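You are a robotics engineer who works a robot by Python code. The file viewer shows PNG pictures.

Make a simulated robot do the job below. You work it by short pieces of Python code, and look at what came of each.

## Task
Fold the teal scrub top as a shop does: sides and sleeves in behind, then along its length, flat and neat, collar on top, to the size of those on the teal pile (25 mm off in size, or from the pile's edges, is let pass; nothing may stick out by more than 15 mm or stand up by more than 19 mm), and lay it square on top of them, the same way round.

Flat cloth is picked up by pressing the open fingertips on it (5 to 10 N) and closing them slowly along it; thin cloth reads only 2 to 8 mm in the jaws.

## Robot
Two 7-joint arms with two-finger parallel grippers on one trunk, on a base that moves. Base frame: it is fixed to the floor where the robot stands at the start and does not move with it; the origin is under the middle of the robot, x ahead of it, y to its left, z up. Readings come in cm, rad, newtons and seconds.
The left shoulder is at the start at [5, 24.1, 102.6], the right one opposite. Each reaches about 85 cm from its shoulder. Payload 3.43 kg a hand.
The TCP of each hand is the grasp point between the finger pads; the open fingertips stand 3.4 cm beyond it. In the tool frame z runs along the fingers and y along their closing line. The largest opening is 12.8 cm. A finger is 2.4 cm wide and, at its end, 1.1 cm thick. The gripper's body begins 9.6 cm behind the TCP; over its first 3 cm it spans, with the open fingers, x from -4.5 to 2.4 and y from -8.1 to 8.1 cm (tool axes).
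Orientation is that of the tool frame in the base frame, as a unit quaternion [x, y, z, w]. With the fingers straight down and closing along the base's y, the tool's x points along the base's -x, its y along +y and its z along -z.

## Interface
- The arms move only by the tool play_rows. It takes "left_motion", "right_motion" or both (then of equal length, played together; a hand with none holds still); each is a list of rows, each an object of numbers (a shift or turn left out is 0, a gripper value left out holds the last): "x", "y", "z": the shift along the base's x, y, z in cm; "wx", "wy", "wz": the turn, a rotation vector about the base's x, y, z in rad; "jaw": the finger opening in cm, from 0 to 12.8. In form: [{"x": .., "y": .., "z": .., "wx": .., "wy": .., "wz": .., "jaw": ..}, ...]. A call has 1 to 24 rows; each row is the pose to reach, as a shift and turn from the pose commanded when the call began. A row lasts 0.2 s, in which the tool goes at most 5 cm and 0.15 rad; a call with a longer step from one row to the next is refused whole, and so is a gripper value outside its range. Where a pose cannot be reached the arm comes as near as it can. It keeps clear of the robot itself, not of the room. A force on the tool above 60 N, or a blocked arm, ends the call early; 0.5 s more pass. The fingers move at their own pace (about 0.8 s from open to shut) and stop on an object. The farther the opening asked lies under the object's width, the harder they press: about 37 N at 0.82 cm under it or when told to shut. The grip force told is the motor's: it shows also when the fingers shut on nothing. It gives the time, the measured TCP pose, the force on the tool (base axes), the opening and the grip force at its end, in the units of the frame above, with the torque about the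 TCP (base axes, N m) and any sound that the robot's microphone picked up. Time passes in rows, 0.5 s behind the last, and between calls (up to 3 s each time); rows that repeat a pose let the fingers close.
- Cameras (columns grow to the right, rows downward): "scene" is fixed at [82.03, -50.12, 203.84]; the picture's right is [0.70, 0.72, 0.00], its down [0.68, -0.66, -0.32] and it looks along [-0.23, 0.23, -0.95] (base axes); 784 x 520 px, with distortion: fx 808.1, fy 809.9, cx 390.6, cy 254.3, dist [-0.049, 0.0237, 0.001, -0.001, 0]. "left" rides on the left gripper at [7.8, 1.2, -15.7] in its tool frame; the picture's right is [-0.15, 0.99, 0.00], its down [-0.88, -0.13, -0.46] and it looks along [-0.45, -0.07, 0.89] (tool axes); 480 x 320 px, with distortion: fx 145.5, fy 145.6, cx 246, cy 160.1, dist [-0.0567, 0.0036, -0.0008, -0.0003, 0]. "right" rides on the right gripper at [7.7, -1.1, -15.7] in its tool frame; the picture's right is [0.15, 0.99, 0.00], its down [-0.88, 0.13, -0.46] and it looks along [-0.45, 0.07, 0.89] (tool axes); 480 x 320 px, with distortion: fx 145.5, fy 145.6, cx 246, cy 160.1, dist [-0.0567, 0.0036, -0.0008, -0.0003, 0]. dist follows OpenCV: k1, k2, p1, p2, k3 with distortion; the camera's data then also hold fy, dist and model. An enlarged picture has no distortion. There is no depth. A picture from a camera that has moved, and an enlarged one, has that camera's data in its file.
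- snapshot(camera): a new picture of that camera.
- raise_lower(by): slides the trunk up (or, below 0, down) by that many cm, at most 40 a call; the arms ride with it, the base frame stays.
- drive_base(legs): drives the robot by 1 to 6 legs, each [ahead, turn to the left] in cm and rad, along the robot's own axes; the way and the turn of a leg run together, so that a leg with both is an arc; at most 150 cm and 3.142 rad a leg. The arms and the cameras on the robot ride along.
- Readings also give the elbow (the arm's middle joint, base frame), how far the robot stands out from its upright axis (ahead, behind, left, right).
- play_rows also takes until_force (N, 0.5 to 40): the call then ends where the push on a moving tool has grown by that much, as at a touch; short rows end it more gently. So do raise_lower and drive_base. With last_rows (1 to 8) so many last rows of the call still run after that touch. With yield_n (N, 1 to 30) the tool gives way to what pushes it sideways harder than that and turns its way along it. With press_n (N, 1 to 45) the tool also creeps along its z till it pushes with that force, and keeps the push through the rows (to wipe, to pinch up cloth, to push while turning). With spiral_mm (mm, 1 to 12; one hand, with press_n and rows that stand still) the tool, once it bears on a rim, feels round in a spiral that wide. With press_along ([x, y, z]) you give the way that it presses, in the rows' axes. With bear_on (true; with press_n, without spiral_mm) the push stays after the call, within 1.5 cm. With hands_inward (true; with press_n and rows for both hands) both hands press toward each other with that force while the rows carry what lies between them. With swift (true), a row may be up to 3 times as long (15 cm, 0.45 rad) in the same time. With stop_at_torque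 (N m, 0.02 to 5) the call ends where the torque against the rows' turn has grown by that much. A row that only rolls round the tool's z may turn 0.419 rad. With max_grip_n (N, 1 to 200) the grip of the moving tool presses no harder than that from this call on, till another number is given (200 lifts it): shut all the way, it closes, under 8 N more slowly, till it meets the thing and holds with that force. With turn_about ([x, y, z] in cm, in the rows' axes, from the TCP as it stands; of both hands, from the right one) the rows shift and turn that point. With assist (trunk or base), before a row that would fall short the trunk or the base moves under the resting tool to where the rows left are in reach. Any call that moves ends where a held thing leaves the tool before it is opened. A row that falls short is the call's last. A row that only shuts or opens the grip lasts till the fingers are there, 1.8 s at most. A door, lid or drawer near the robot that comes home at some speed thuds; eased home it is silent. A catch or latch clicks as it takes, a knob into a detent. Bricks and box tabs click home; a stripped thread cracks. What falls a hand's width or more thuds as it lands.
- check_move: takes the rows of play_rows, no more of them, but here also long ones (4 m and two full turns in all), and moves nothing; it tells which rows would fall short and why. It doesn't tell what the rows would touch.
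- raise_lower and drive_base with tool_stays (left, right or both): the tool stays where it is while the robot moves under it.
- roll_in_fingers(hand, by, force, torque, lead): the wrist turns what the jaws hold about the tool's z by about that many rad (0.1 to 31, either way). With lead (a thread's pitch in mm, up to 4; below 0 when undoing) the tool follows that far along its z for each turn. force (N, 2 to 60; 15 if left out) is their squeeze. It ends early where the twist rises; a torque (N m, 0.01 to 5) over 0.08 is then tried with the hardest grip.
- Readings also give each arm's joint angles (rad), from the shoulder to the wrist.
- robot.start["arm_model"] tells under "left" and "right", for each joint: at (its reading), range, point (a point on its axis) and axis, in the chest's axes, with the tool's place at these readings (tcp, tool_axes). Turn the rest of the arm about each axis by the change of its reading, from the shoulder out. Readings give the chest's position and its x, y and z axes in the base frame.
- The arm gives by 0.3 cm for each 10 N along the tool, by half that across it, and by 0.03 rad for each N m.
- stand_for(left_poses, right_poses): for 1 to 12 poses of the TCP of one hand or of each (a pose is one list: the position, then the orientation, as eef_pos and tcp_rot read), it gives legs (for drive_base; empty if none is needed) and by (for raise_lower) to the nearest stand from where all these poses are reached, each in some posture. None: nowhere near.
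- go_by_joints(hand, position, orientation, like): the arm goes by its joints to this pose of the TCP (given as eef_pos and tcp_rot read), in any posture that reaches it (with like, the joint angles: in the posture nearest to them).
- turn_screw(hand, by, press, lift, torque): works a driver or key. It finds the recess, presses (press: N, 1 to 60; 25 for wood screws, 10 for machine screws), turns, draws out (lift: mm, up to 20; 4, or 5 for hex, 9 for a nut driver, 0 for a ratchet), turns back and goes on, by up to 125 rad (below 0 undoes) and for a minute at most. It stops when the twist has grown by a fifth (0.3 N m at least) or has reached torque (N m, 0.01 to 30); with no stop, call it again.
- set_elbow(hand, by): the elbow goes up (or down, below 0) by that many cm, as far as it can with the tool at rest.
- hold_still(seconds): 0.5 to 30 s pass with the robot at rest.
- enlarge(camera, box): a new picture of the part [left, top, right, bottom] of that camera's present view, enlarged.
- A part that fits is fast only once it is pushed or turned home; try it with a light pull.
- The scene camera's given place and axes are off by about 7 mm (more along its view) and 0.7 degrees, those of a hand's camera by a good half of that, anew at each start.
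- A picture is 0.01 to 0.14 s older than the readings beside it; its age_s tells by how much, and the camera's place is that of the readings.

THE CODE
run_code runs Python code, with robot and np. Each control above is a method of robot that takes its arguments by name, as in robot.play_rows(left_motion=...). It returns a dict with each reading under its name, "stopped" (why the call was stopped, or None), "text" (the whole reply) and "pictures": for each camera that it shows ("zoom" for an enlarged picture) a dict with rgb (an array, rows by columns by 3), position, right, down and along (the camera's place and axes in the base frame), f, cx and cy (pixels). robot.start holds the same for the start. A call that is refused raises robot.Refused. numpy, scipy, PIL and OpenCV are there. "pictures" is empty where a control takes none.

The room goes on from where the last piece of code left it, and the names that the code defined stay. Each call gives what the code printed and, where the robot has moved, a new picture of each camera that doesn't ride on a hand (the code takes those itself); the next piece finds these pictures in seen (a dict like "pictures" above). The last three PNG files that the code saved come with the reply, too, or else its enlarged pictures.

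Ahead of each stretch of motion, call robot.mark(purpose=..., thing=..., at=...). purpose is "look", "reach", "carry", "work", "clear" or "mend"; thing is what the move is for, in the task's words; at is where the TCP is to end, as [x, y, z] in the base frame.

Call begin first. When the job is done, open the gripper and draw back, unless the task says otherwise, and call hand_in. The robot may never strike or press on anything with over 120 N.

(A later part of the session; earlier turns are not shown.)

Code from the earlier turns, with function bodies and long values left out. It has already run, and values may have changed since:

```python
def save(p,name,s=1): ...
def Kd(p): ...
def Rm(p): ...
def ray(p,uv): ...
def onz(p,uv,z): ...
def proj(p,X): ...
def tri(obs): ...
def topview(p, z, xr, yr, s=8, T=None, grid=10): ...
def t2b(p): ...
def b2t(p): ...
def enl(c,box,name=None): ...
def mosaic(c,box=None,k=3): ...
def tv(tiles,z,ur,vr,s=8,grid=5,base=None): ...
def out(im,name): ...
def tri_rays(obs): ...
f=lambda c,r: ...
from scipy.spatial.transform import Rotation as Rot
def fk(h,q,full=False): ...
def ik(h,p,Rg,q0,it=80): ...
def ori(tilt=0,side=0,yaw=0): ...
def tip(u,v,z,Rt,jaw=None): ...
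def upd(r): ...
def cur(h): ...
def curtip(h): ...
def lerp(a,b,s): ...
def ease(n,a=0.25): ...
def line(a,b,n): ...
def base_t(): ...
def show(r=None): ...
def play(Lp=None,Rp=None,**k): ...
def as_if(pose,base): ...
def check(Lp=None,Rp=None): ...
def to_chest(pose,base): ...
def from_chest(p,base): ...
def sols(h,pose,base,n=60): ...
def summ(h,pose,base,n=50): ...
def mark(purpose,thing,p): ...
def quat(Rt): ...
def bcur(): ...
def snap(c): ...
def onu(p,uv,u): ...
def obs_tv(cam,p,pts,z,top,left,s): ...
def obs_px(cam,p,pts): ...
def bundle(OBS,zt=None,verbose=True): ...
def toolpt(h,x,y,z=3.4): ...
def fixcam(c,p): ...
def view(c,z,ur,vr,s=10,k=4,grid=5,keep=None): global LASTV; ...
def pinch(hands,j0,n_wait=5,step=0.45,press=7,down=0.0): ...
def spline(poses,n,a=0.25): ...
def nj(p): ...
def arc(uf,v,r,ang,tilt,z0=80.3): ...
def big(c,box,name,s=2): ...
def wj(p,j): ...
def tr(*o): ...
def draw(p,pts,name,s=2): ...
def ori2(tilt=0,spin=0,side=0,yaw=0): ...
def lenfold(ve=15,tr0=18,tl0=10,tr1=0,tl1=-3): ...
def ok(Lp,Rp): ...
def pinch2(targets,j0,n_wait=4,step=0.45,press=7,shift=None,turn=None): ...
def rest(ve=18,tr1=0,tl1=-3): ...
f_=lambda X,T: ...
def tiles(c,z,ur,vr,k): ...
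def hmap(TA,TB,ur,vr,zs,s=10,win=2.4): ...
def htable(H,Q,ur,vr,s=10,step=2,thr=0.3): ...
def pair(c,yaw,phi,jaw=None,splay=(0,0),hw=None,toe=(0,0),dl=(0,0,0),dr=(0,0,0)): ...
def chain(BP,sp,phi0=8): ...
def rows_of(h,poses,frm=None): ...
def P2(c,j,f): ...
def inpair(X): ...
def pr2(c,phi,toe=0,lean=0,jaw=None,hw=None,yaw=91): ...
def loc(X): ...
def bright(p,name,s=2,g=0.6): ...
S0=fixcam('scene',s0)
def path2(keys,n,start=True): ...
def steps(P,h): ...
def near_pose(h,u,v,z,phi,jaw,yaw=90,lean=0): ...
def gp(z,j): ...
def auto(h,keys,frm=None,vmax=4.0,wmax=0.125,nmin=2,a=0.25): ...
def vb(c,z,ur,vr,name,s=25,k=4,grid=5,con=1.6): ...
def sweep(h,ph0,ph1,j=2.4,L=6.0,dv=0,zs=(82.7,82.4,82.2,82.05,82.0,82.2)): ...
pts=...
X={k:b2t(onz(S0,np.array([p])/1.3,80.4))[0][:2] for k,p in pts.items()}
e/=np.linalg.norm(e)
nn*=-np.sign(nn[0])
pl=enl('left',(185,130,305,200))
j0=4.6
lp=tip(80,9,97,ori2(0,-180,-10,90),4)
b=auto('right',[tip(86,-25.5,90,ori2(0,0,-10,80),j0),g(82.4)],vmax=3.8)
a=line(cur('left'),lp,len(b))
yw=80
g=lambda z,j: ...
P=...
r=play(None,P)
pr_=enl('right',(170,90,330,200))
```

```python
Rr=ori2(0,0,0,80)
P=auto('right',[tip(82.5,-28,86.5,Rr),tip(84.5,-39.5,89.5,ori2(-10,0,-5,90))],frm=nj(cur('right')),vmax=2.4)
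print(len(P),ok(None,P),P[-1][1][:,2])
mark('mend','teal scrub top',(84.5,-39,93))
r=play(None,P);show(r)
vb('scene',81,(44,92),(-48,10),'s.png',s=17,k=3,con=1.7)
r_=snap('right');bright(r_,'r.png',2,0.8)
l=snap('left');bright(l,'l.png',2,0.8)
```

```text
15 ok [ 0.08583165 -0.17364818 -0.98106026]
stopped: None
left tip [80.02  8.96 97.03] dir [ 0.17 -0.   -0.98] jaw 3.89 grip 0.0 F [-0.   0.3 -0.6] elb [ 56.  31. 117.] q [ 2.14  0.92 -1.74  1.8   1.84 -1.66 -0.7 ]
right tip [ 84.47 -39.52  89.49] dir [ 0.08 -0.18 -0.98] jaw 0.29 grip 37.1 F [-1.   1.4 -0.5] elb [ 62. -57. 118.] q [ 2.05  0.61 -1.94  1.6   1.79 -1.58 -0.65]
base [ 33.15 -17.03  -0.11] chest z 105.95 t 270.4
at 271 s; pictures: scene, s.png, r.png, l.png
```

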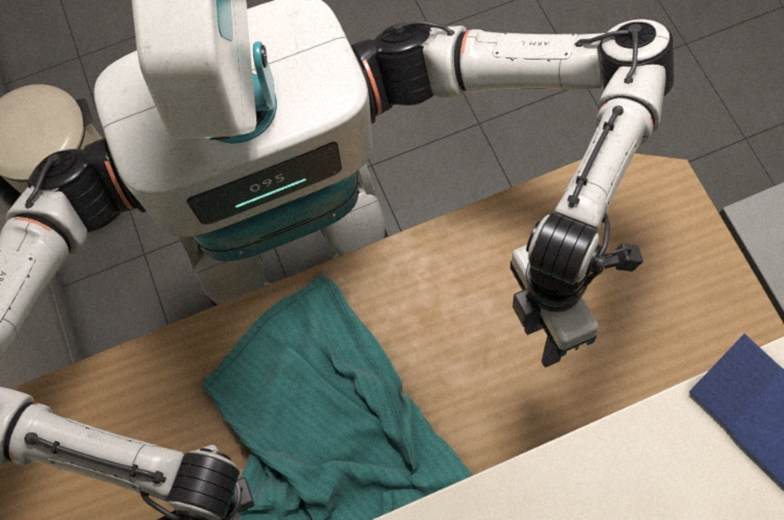

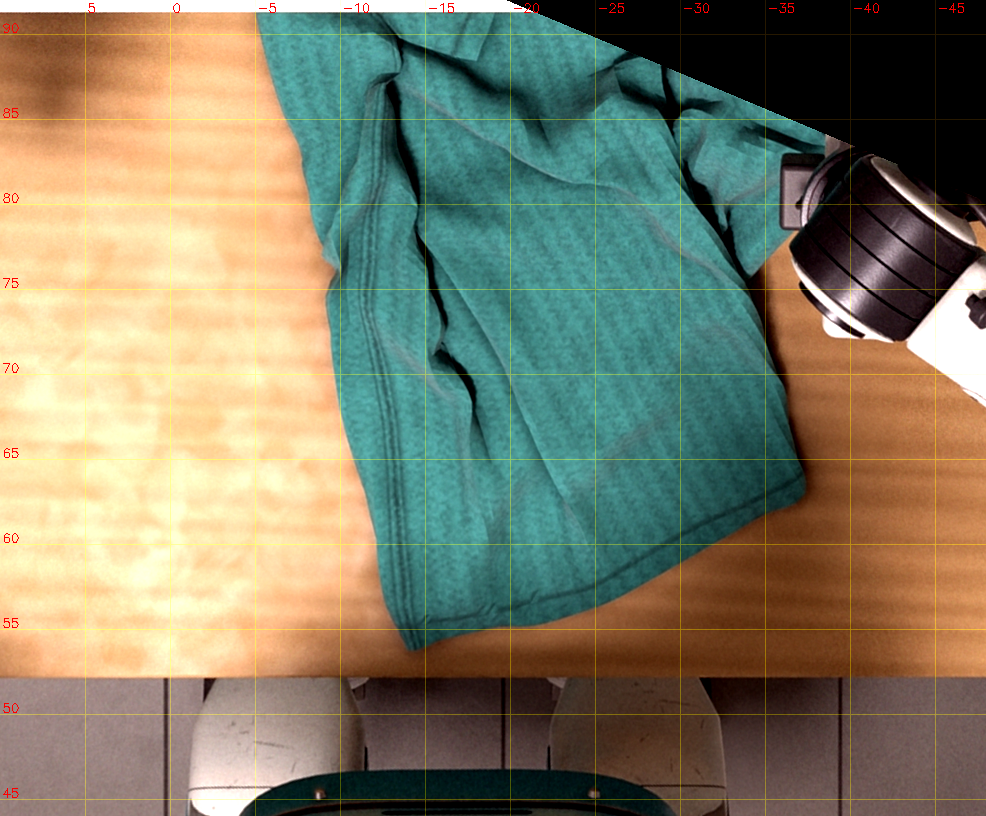

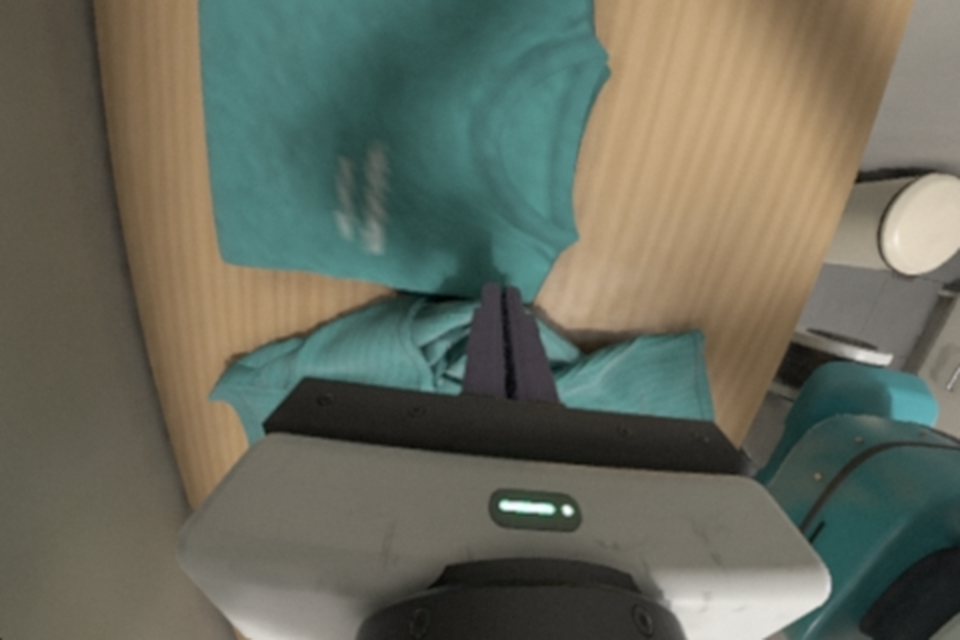

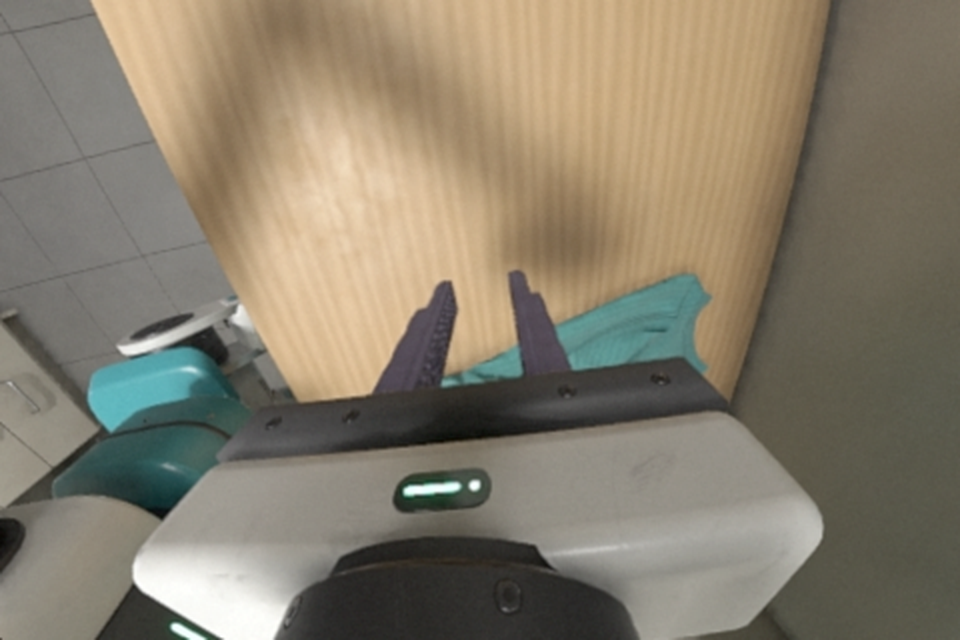

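```python
yw=10;j0=5.2
dv_=np.array([-np.sin(np.radians(yw)),np.cos(np.radians(yw)),0])
innerp=np.array([58.3,-17.0,0])
for ph in (0,-10,-18,-25):
    g=lambda z:tip(*(innerp+dv_*j0/2+[0,0,z]),ori2(ph,180,0,yw),j0)
    P=auto('left',[tip(64,-8,90,ori2(ph*0.7,180,0,yw+25),j0),g(82.2)],wmax=0.14)
    print(ph,len(P),ok(P,None))
for p in [tip(54,8,95,ori2(-20,180,0,10)),tip(52,10,84,ori2(-20,180,0,0)),tip(52,0,95,ori2(-20,180,0,0)),tip(52,-8,82,ori2(-20,180,0,0))]:
    print(ok([p],None))
```

```text
0 21 ok
-10 21 ok
-18 22 ok
-25 22 ok
ok
ok
ok
ok
at 271 s; pictures: scene
```

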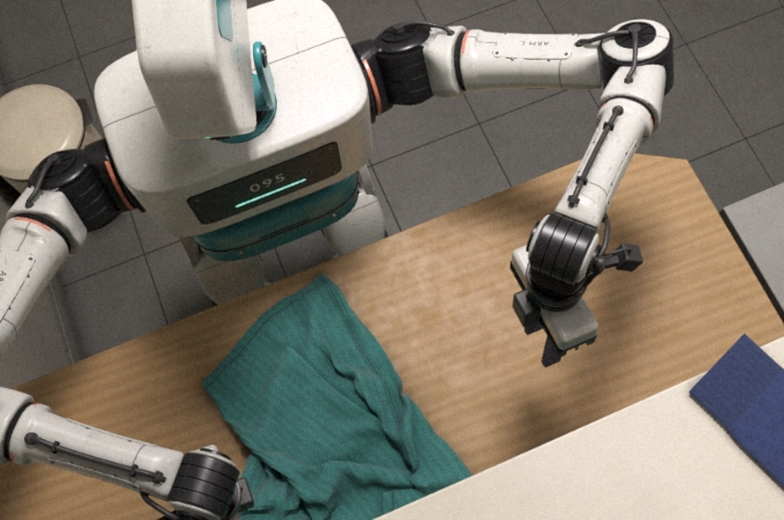

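```python
yw=10;j0=4.8;ph=-8
innerp=np.array([56.7,-16.9,0])
g=lambda z:tip(*(innerp+dv_*j0/2+[0,0,z]),ori2(ph,180,0,yw),j0)
P=line(cur('left'),g(82.0),15)
# keep it high until near
P=[(p[0]+[0,0,5*np.sin(np.pi*(i+1)/len(P))],p[1],p[2]) for i,p in enumerate(P)]
print(steps(P,'left'),ok(P,None))
mark('mend','teal scrub top',(57,-16.9,83.8))
r=play(P,None)
r=pinch2({'left':g(80.7)},j0,n_wait=5,step=0.5,press=6,shift={'left':-dv_*j0/2});show(r)
l=snap('left');bright(l,'l.png',2,0.9)
```

```text
(np.float64(3.49), np.float64(0.126)) ok
stopped: None
left tip [ 56.69 -16.86  80.46] dir [-0.14 -0.03 -0.99] jaw 0.32 grip 28.1 F [-0.1  1.8  6.1] elb [ 68.  12. 112.] q [ 1.79  0.23 -1.7   2.16  1.84 -1.32 -1.09]
right tip [ 84.47 -39.45  89.48] dir [ 0.08 -0.18 -0.98] jaw 0.3 grip 36.9 F [-1.   1.2 -0.5] elb [ 62. -57. 118.] q [ 2.05  0.61 -1.94  1.6   1.79 -1.58 -0.65]
base [ 33.15 -17.03  -0.11] chest z 105.99 t 277.4
at 277 s; pictures: scene, l.png
```

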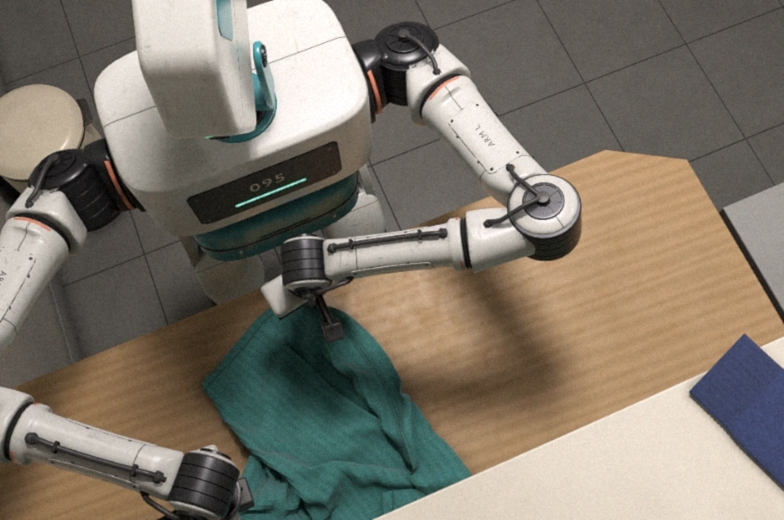

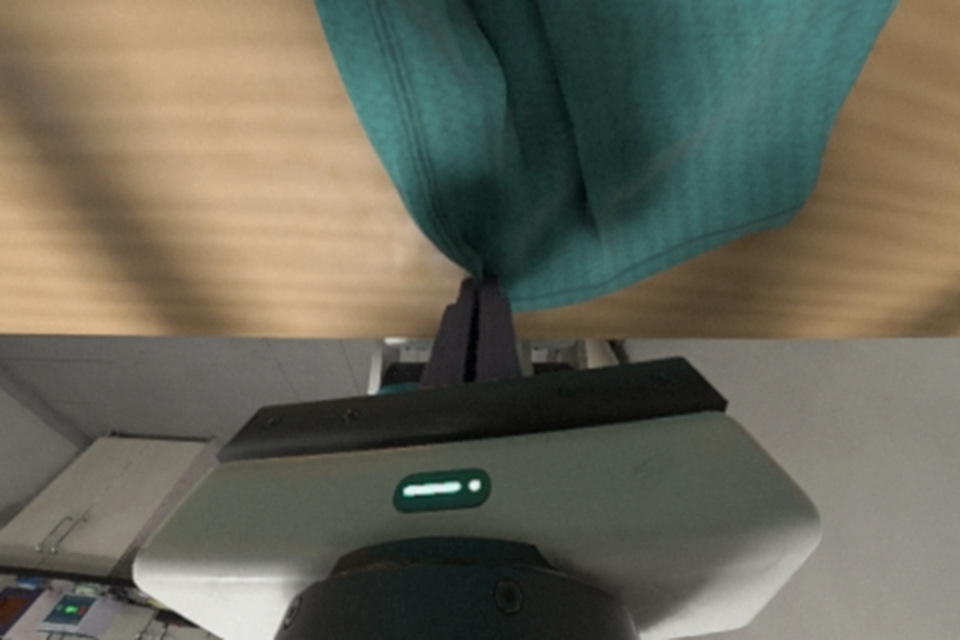

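```python
a=auto('left',[tip(55.5,-12,88,ori2(-12,180,0,8)),tip(53,6,92,ori2(-20,180,12,0))],frm=nj(cur('left')),vmax=2.8)
b=line(nj(cur('right')),tip(83,-36.5,92,ori2(0,0,-5,90)),len(a))
print(len(a),a[-1][1][:,2],ok(a,b))
mark('mend','teal scrub top',(54,6,95))
r=play(a,b);show(r)
vb('scene',81,(44,92),(-44,14),'s.png',s=17,k=3,con=1.7)
r_=snap('right');bright(r_,'r.png',2,0.8)
l=snap('left');bright(l,'l.png',2,0.8)
```

```text
19 [-0.34202014  0.19537308 -0.91915808] ok
stopped: None
left tip [53.01  5.89 91.86] dir [-0.34  0.2  -0.92] jaw 0.32 grip 28.4 F [ 0.6 -2.3  0.8] elb [ 58.  30. 113.] q [ 1.91  0.89 -1.48  2.36  2.32 -1.88 -1.54]
right tip [ 83.05 -36.5   91.99] dir [ 0.09  0.   -1.  ] jaw 0.3 grip 36.8 F [-0.5  0.  -0.5] elb [ 61. -59. 117.] q [ 2.06  0.69 -1.84  1.65  1.88 -1.54 -0.66]
base [ 33.15 -17.03  -0.11] chest z 105.97 t 281.7
at 282 s; pictures: scene, s.png, r.png, l.png
```

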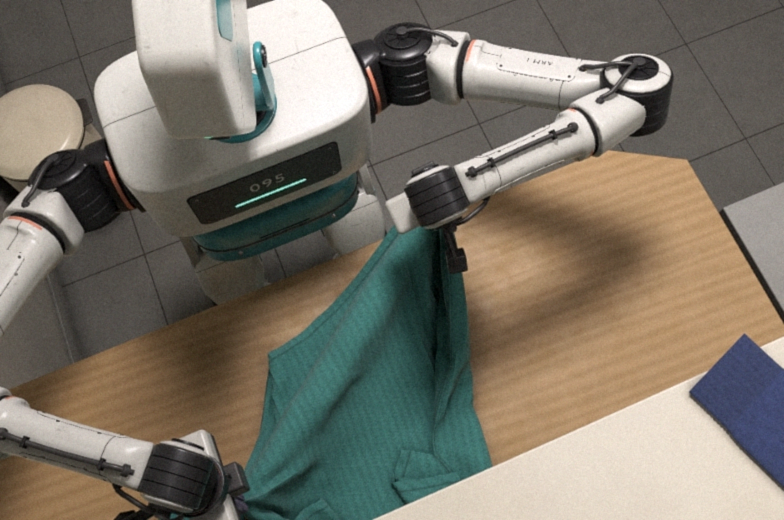

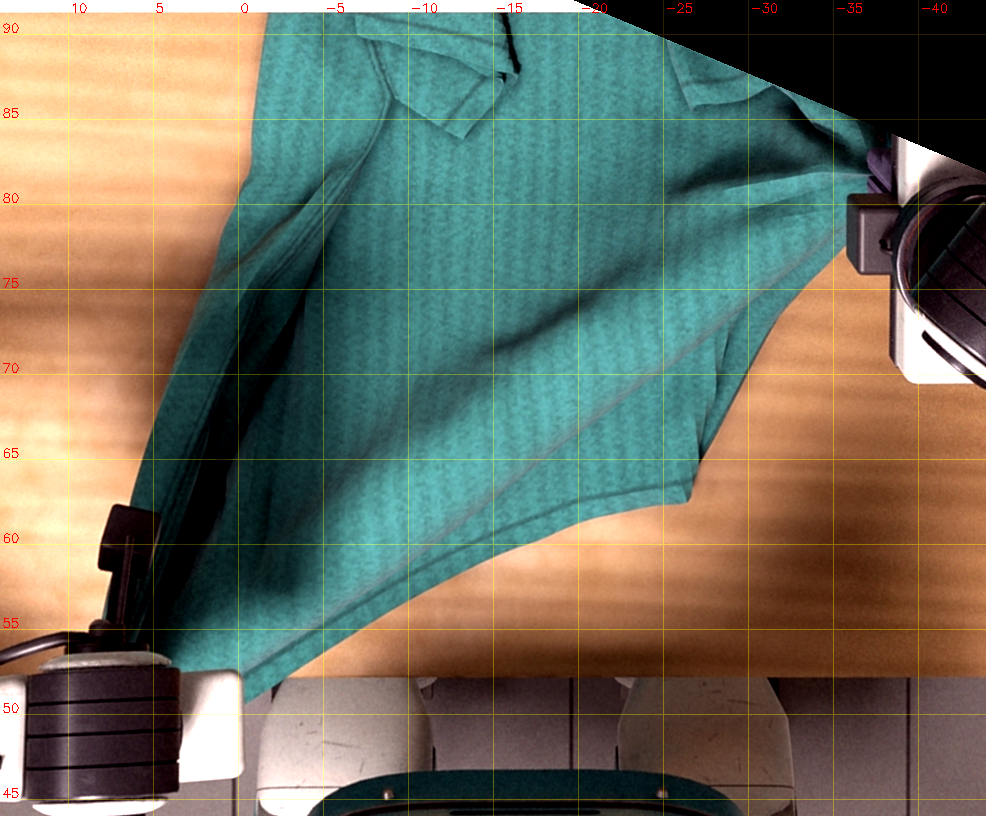

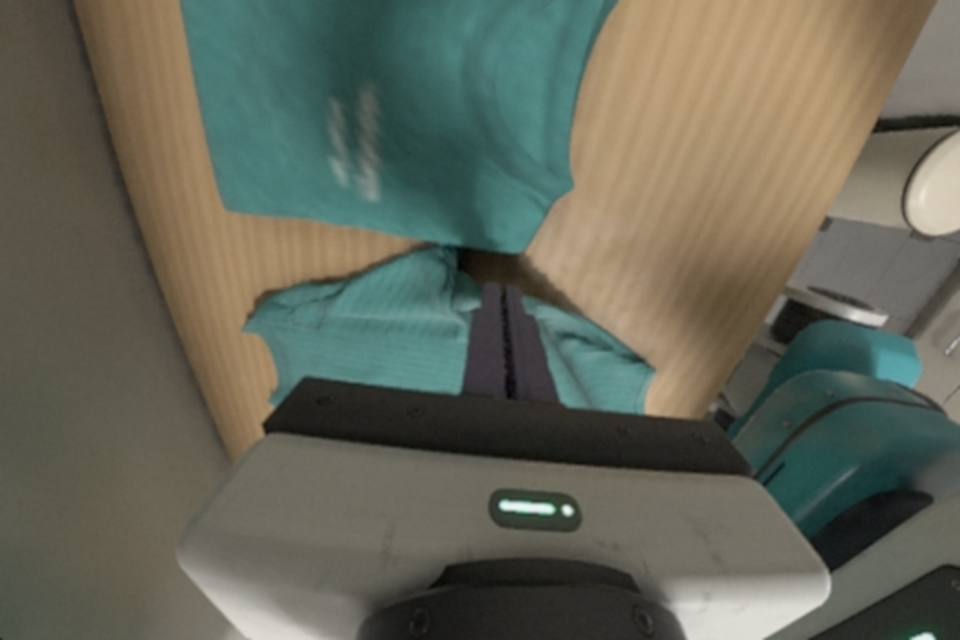

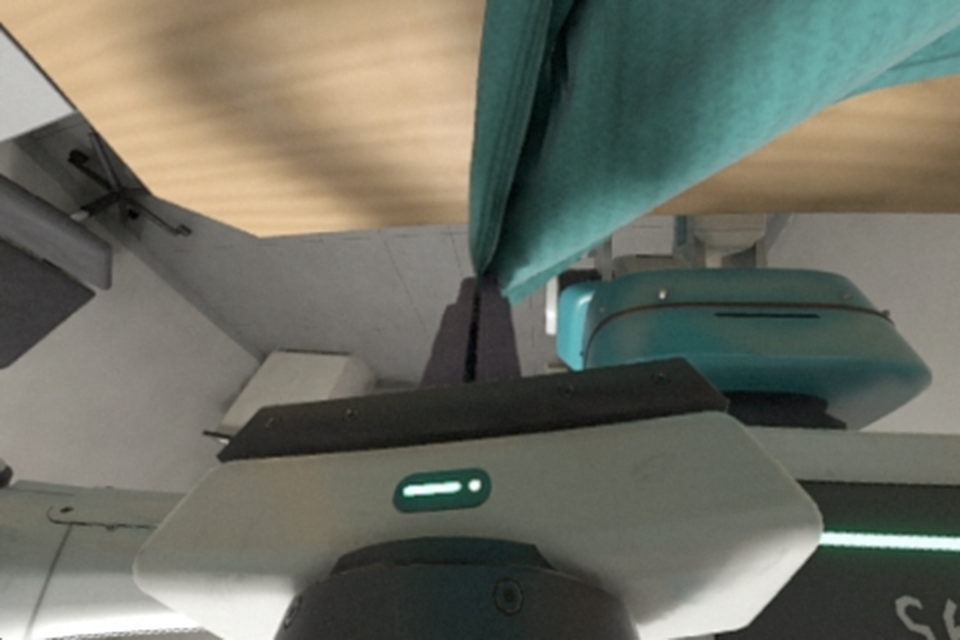

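```python
pr_=enl('right',(255,135,345,215));bright(pr_,'r.png',2.2,0.7)
pl=enl('left',(330,0,480,100));bright(pl,'l.png',2.2,0.7)
vb('scene',81,(56,88),(-40,-14),'s.png',s=28,k=3,con=2,grid=2)
```

```text
at 282 s; pictures: r.png, l.png, s.png
```

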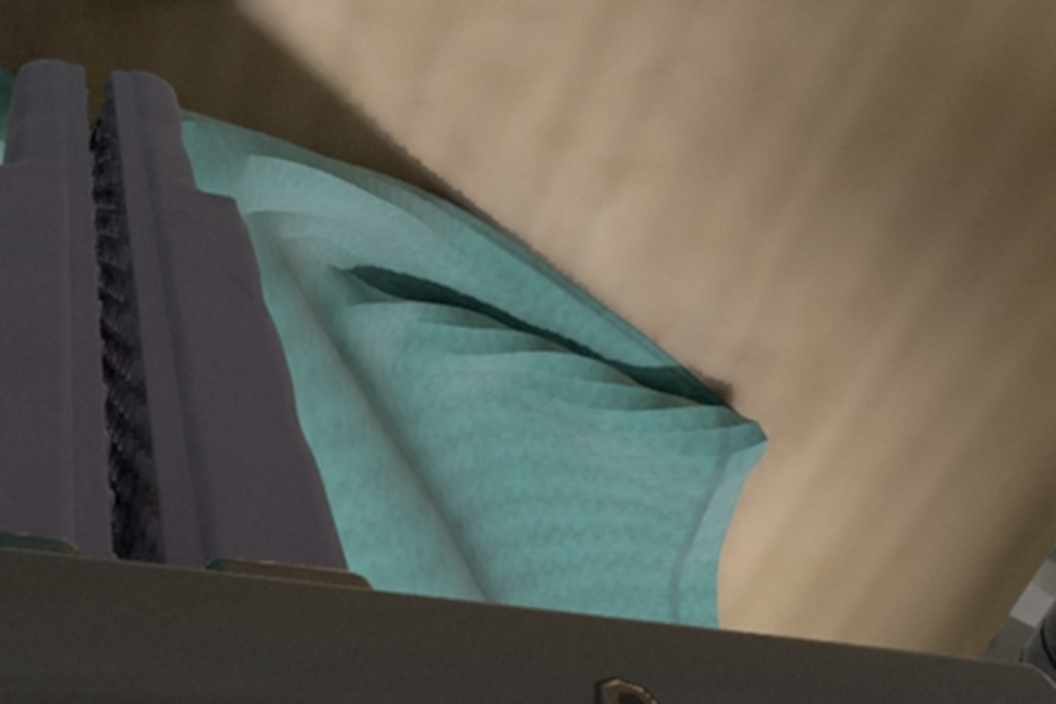

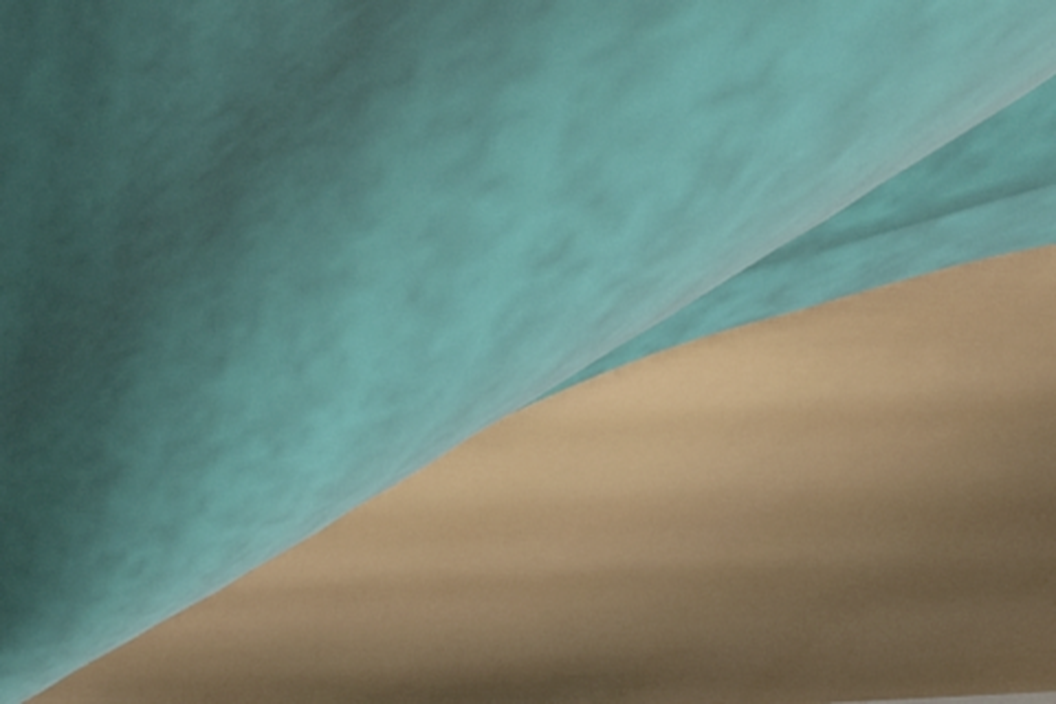

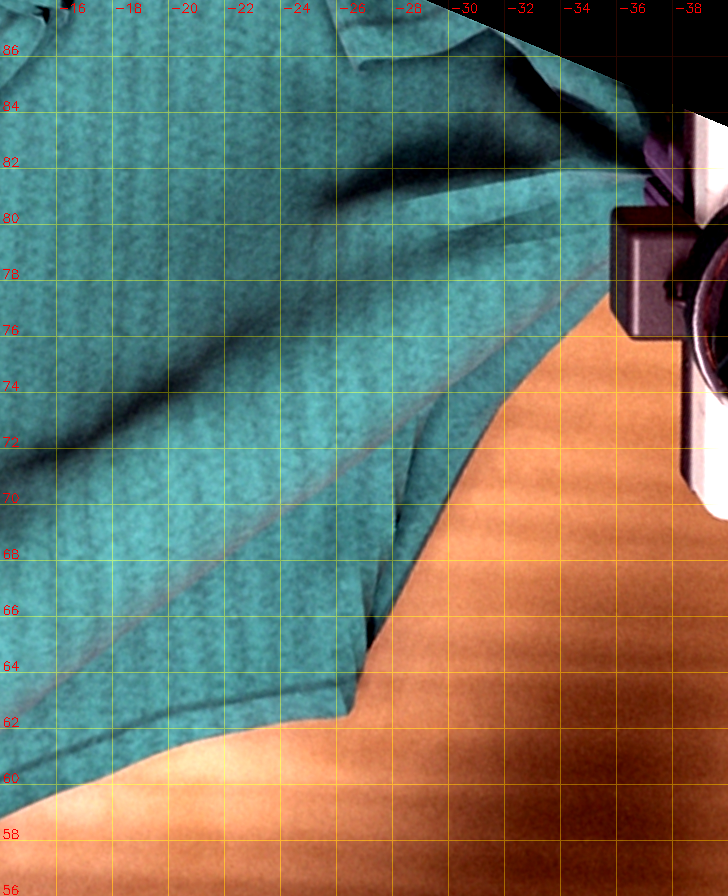

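```python
vb('right',81.2,(76,124),(-42,-8),'r.png',s=20,con=1.8)
vb('right',83.7,(74,118),(-70,-34),'r2.png',s=20,con=1.5)
```

```text
at 282 s; pictures: r.png, r2.png
```

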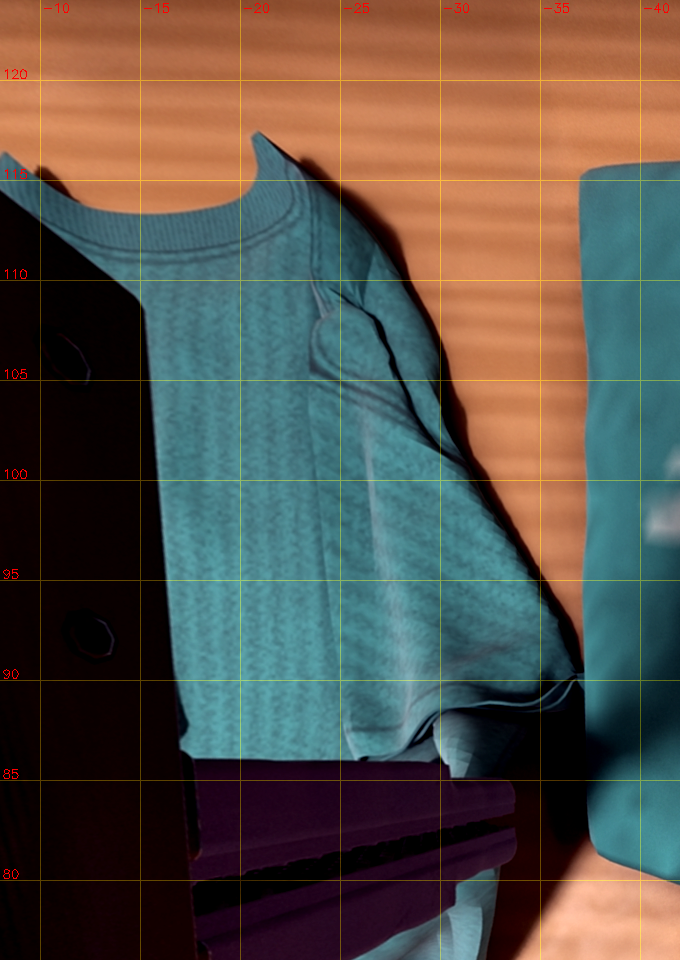

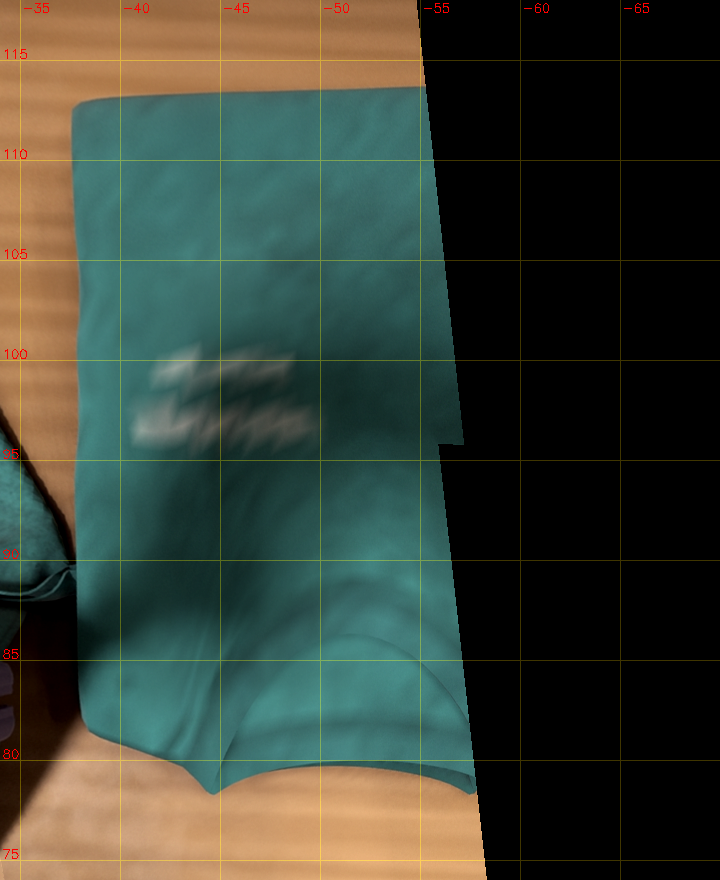

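```python
Rv=ori2(0,0,0,90)
b=auto('right',[tip(79.5,-36,83.2,Rv)],frm=nj(cur('right')),vmax=2.2)
b=[nj(p) for p in b]+[wj(b[-1],j) for j in (2,3,3)]
b+=auto('right',[tip(80,-34.5,89,Rv,3.5),tip(84,-27,95,ori2(0,0,-6,90),4)],frm=b[-1],vmax=3.5)
a=line(nj(cur('left')),tip(52,3.5,86,ori2(-22,180,8,0)),8);a+=[a[-1]]*(len(b)-8)
print(len(b),steps(a,'left'),steps(b,'right'),ok(a,b))
assert ok(a,b)=='ok'
mark('mend','teal scrub top',(84,-27,98))
r=play(a,b);show(r)
vb('scene',81,(44,92),(-44,14),'s.png',s=17,k=3,con=1.7)
vb('right',81.2,(70,122),(-42,-12),'r.png',s=18,con=1.8)
```

```text
18 (np.float64(1.04), np.float64(0.013)) (np.float64(3.28), np.float64(0.037)) ok
stopped: None
left tip [52.    3.52 86.01] dir [-0.37  0.13 -0.92] jaw 0.32 grip 28.1 F [ 0.7 -1.1  1. ] elb [ 59.  30. 110.] q [ 1.77  0.88 -1.57  2.42  2.15 -1.72 -1.55]
right tip [ 84.01 -27.06  95.04] dir [ 0.1   0.   -0.99] jaw 3.9 grip 0.1 F [-1.8 -0.1  0.5] elb [ 64. -52. 120.] q [ 2.08  0.42 -1.79  1.48  1.94 -1.55 -0.55]
base [ 33.14 -17.04  -0.11] chest z 105.92 t 286.1
at 286 s; pictures: scene, s.png, r.png
```

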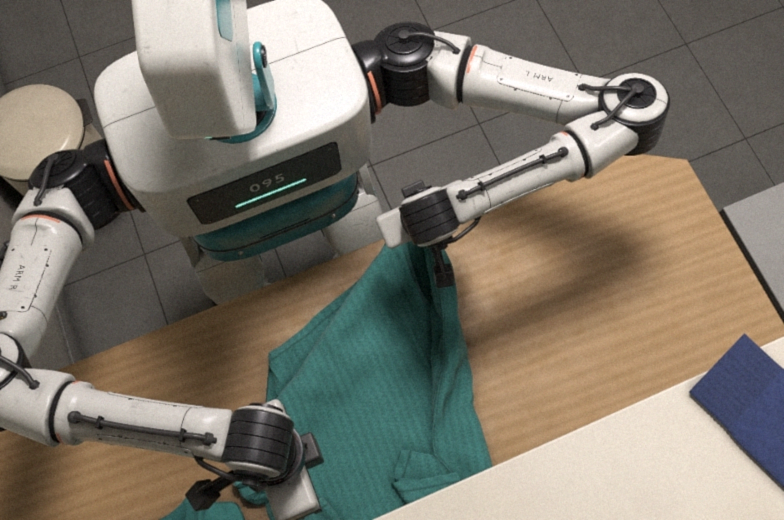

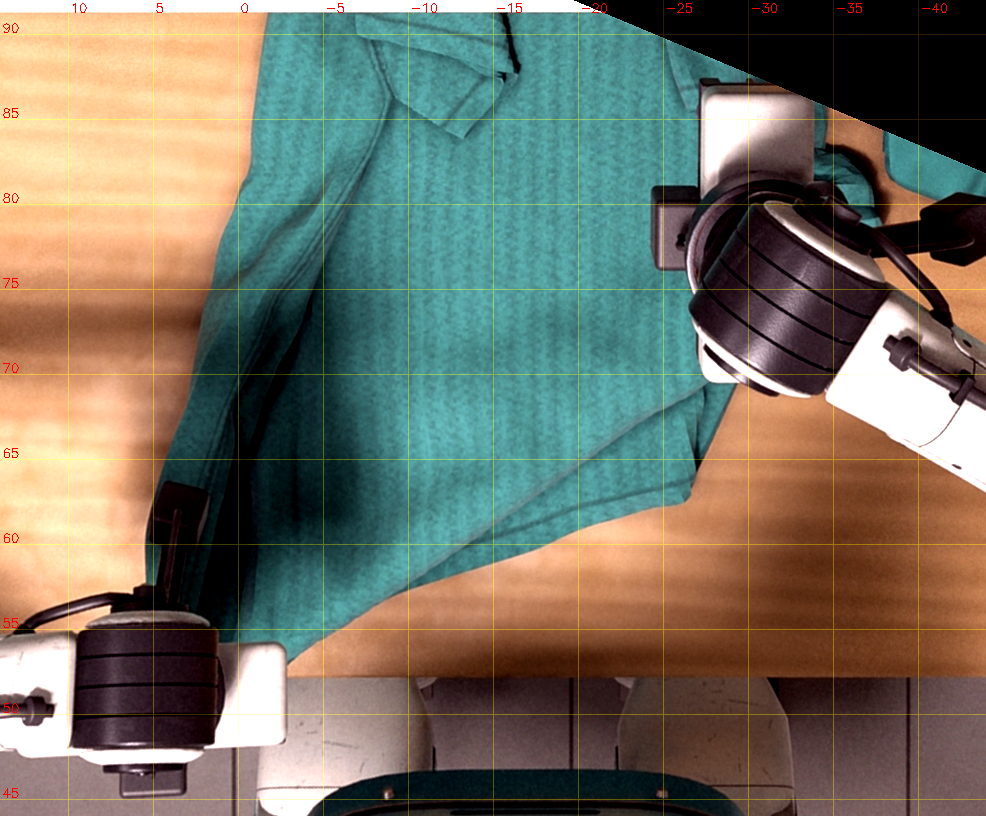

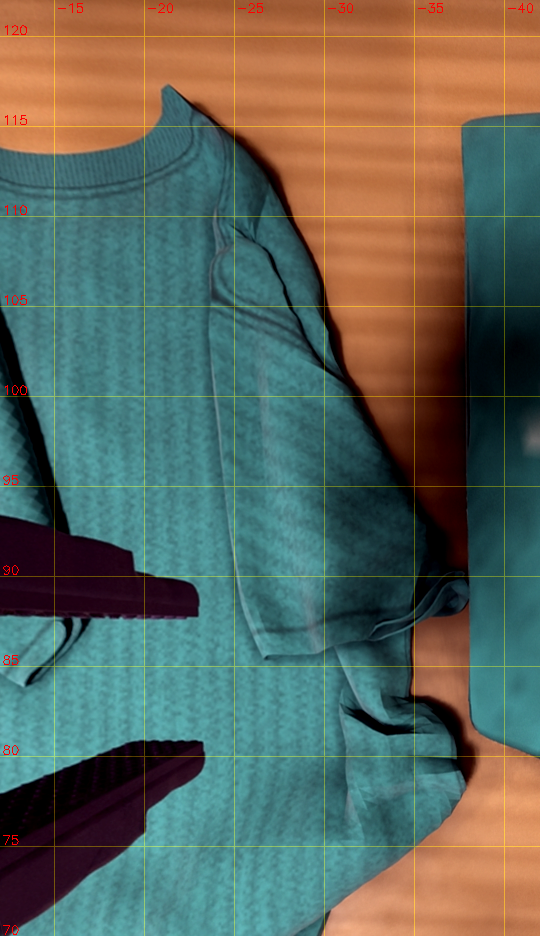

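```python
yw=10;dv_=np.array([-np.sin(np.radians(yw)),np.cos(np.radians(yw)),0])
outer=np.array([88.6,-29.2,0]);j0=4.9
g=lambda z,j:tip(*(outer+dv_*j/2+[0,0,z]),ori2(8,180,0,yw),j)
P=line(cur('right'),g(83.5,j0),14)+[g(82,j0),g(80.75,j0)]
print(steps(P,'right'),ok(None,P))
mark('mend','teal scrub top',(88.2,-29.2,84))
r=play(None,P);show(r)
pr_=enl('right',(170,70,330,190));bright(pr_,'r.png',2.2,0.7)
```

```text
(np.float64(1.5), np.float64(0.165)) ok
Traceback (most recent call last):
  File "code129", line 7, in <module>
    r=play(None,P);show(r)
  File "code8", line 46, in play
    return upd(robot.play_rows(**a,**k))
               ~~~~~~~~~~~~~~~^^^^^^^^^
Refused: row 4 steps farther than a row can; nothing moved
at 286 s; pictures: scene
```

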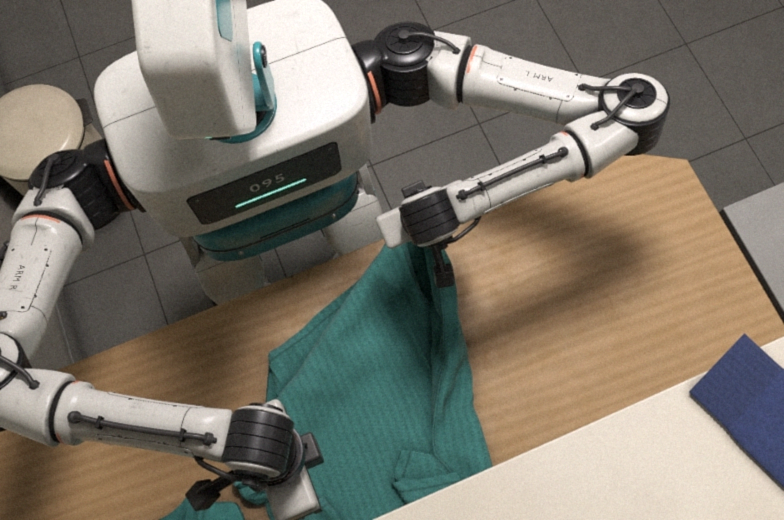

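```python
def aline(a_,b_,vmax=4.2,wmax=0.143,nmin=2):
    for n_ in range(nmin,40):
        P=[lerp(a_,b_,s) for s in ease(n_,0.15)];Q=[a_]+P
        d=max(np.linalg.norm(Q[i+1][0]-Q[i][0]) for i in range(n_));w=max(np.linalg.norm(Rot.from_matrix(Q[i+1][1]@Q[i][1].T).as_rotvec()) for i in range(n_))
        if d<=vmax and w<=wmax: return P
P=aline(cur('right'),g(83.5,j0))+[g(82,j0),g(80.8,j0)]
print(len(P),steps(P,'right'),ok(None,P))
r=play(None,P);show(r)
pr_=enl('right',(170,70,330,190));bright(pr_,'r.png',2.2,0.7)
```

```text
17 (np.float64(1.5), np.float64(0.137)) ok
stopped: None
left tip [52.    3.54 86.01] dir [-0.37  0.13 -0.92] jaw 0.32 grip 28.4 F [ 1.  -0.6  1.2] elb [ 59.  30. 110.] q [ 1.77  0.88 -1.57  2.42  2.15 -1.72 -1.55]
right tip [ 88.12 -26.69  80.81] dir [ 0.14  0.02 -0.99] jaw 4.8 grip 0.5 F [-1.4 -0.5  2.1] elb [ 67. -52. 111.] q [ 1.76  0.42 -1.79  1.46  1.65 -1.36 -2.28]
base [ 33.15 -17.03  -0.11] chest z 105.92 t 289.9
at 290 s; pictures: scene, r.png
```

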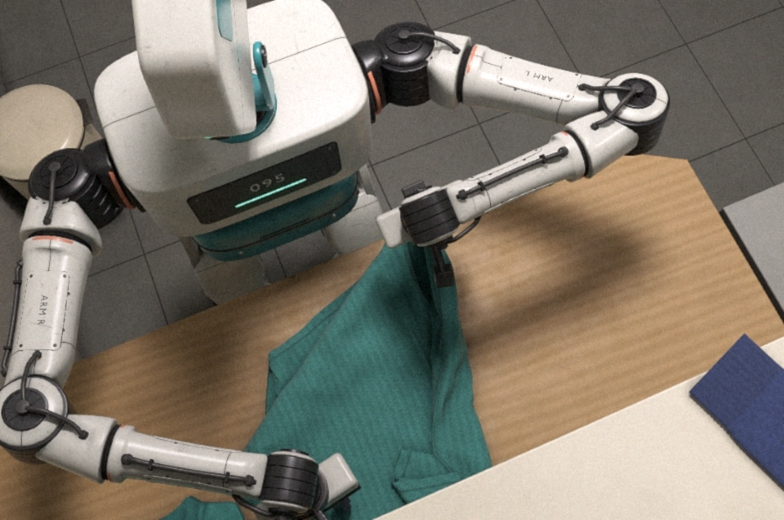

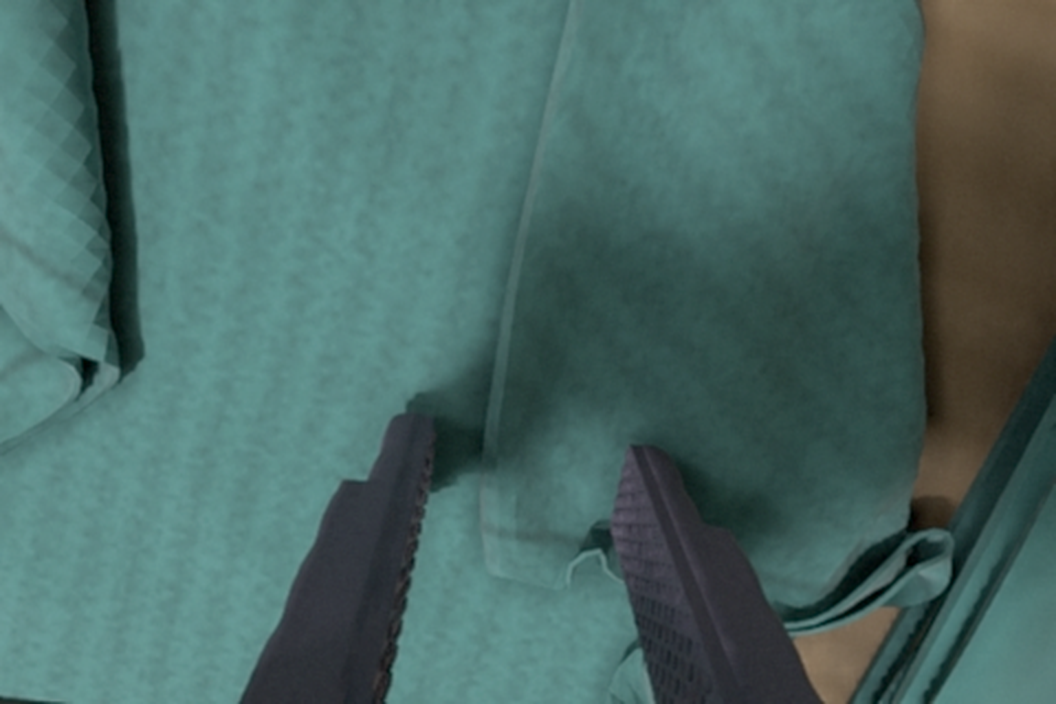

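```python
P=[g(80.62,j) for j in (4.9,4.3,3.7,3.1,2.5,1.9,1.3,0.7,0,0,0)]
r=play(None,P);show(r)
pr_=enl('right',(170,70,330,190));bright(pr_,'r.png',2.2,0.7)
```

```text
stopped: None
left tip [51.99  3.55 86.01] dir [-0.37  0.13 -0.92] jaw 0.32 grip 28.2 F [ 0.7 -0.8  1. ] elb [ 59.  30. 110.] q [ 1.77  0.88 -1.57  2.42  2.15 -1.72 -1.55]
right tip [ 88.6  -29.21  80.69] dir [ 0.14  0.02 -0.99] jaw 0.32 grip 32.6 F [-0.8  1.2  3.6] elb [ 66. -53. 111.] q [ 1.76  0.48 -1.81  1.48  1.66 -1.34 -2.33]
base [ 33.15 -17.03  -0.11] chest z 105.97 t 292.3
at 292 s; pictures: scene, r.png
```

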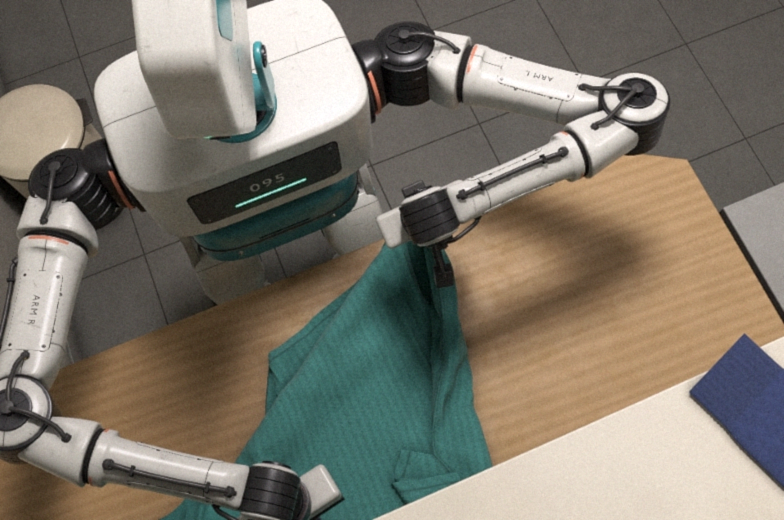

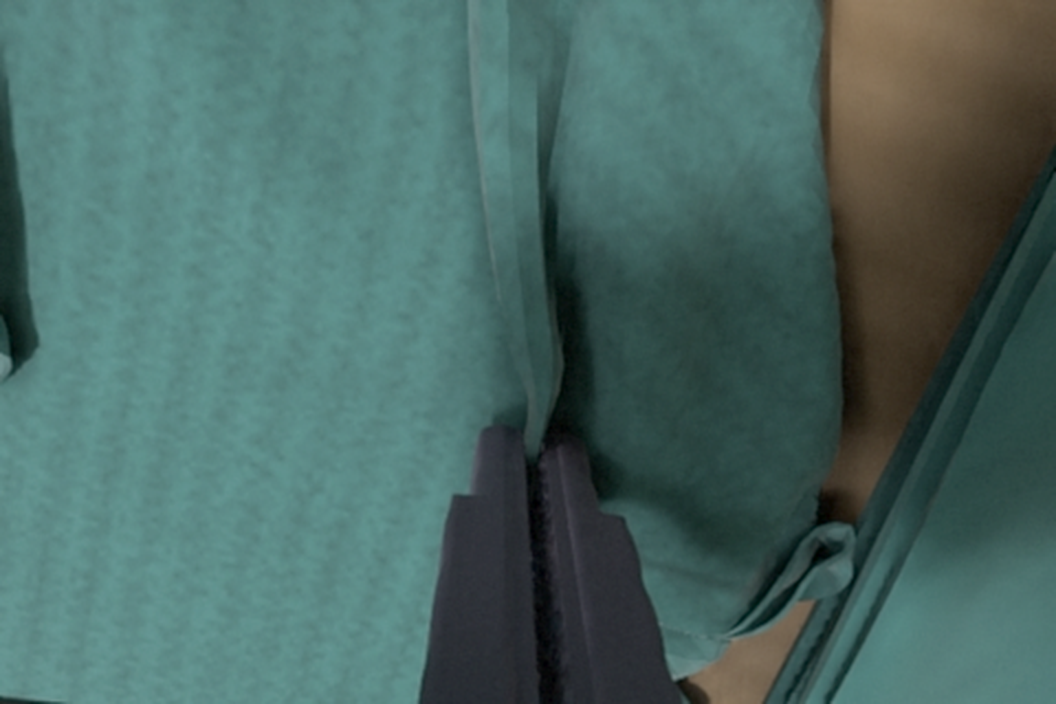

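```python
P=auto('right',[tip(91,-31,88.5,ori2(14,180,0,10)),tip(97,-37,94,ori2(26,180,4,10)),tip(101,-42.5,93,ori2(32,180,8,10))],frm=nj(cur('right')),vmax=2.6)
print(len(P),P[-1][1][:,2],ok(None,P))
assert ok(None,P)=='ok'
mark('mend','teal scrub top',(99,-43,96))
r=play(None,P);show(r)
r_=snap('right');bright(r_,'r.png',2,0.7)
vb('scene',81,(44,92),(-44,14),'s.png',s=17,k=3,con=1.7)
vb('right',81.2,(84,124),(-44,-2),'r2.png',s=18,con=1.8)
```

```text
18 [ 0.50137369  0.20825193 -0.83979495] ok
stopped: None
left tip [52.    3.53 86.01] dir [-0.37  0.13 -0.92] jaw 0.32 grip 28.8 F [ 0.7 -0.7  0.6] elb [ 59.  30. 110.] q [ 1.77  0.88 -1.57  2.42  2.15 -1.72 -1.55]
right tip [101.   -42.55  92.86] dir [ 0.5   0.21 -0.84] jaw 0.32 grip 32.2 F [-1.3  1.3  0.3] elb [ 61. -62. 112.] q [ 1.82  0.79 -1.66  1.33  1.63 -1.13 -2.73]
base [ 33.15 -17.03  -0.11] chest z 106.0 t 296.1
at 297 s; pictures: scene, r.png, s.png, r2.png
```

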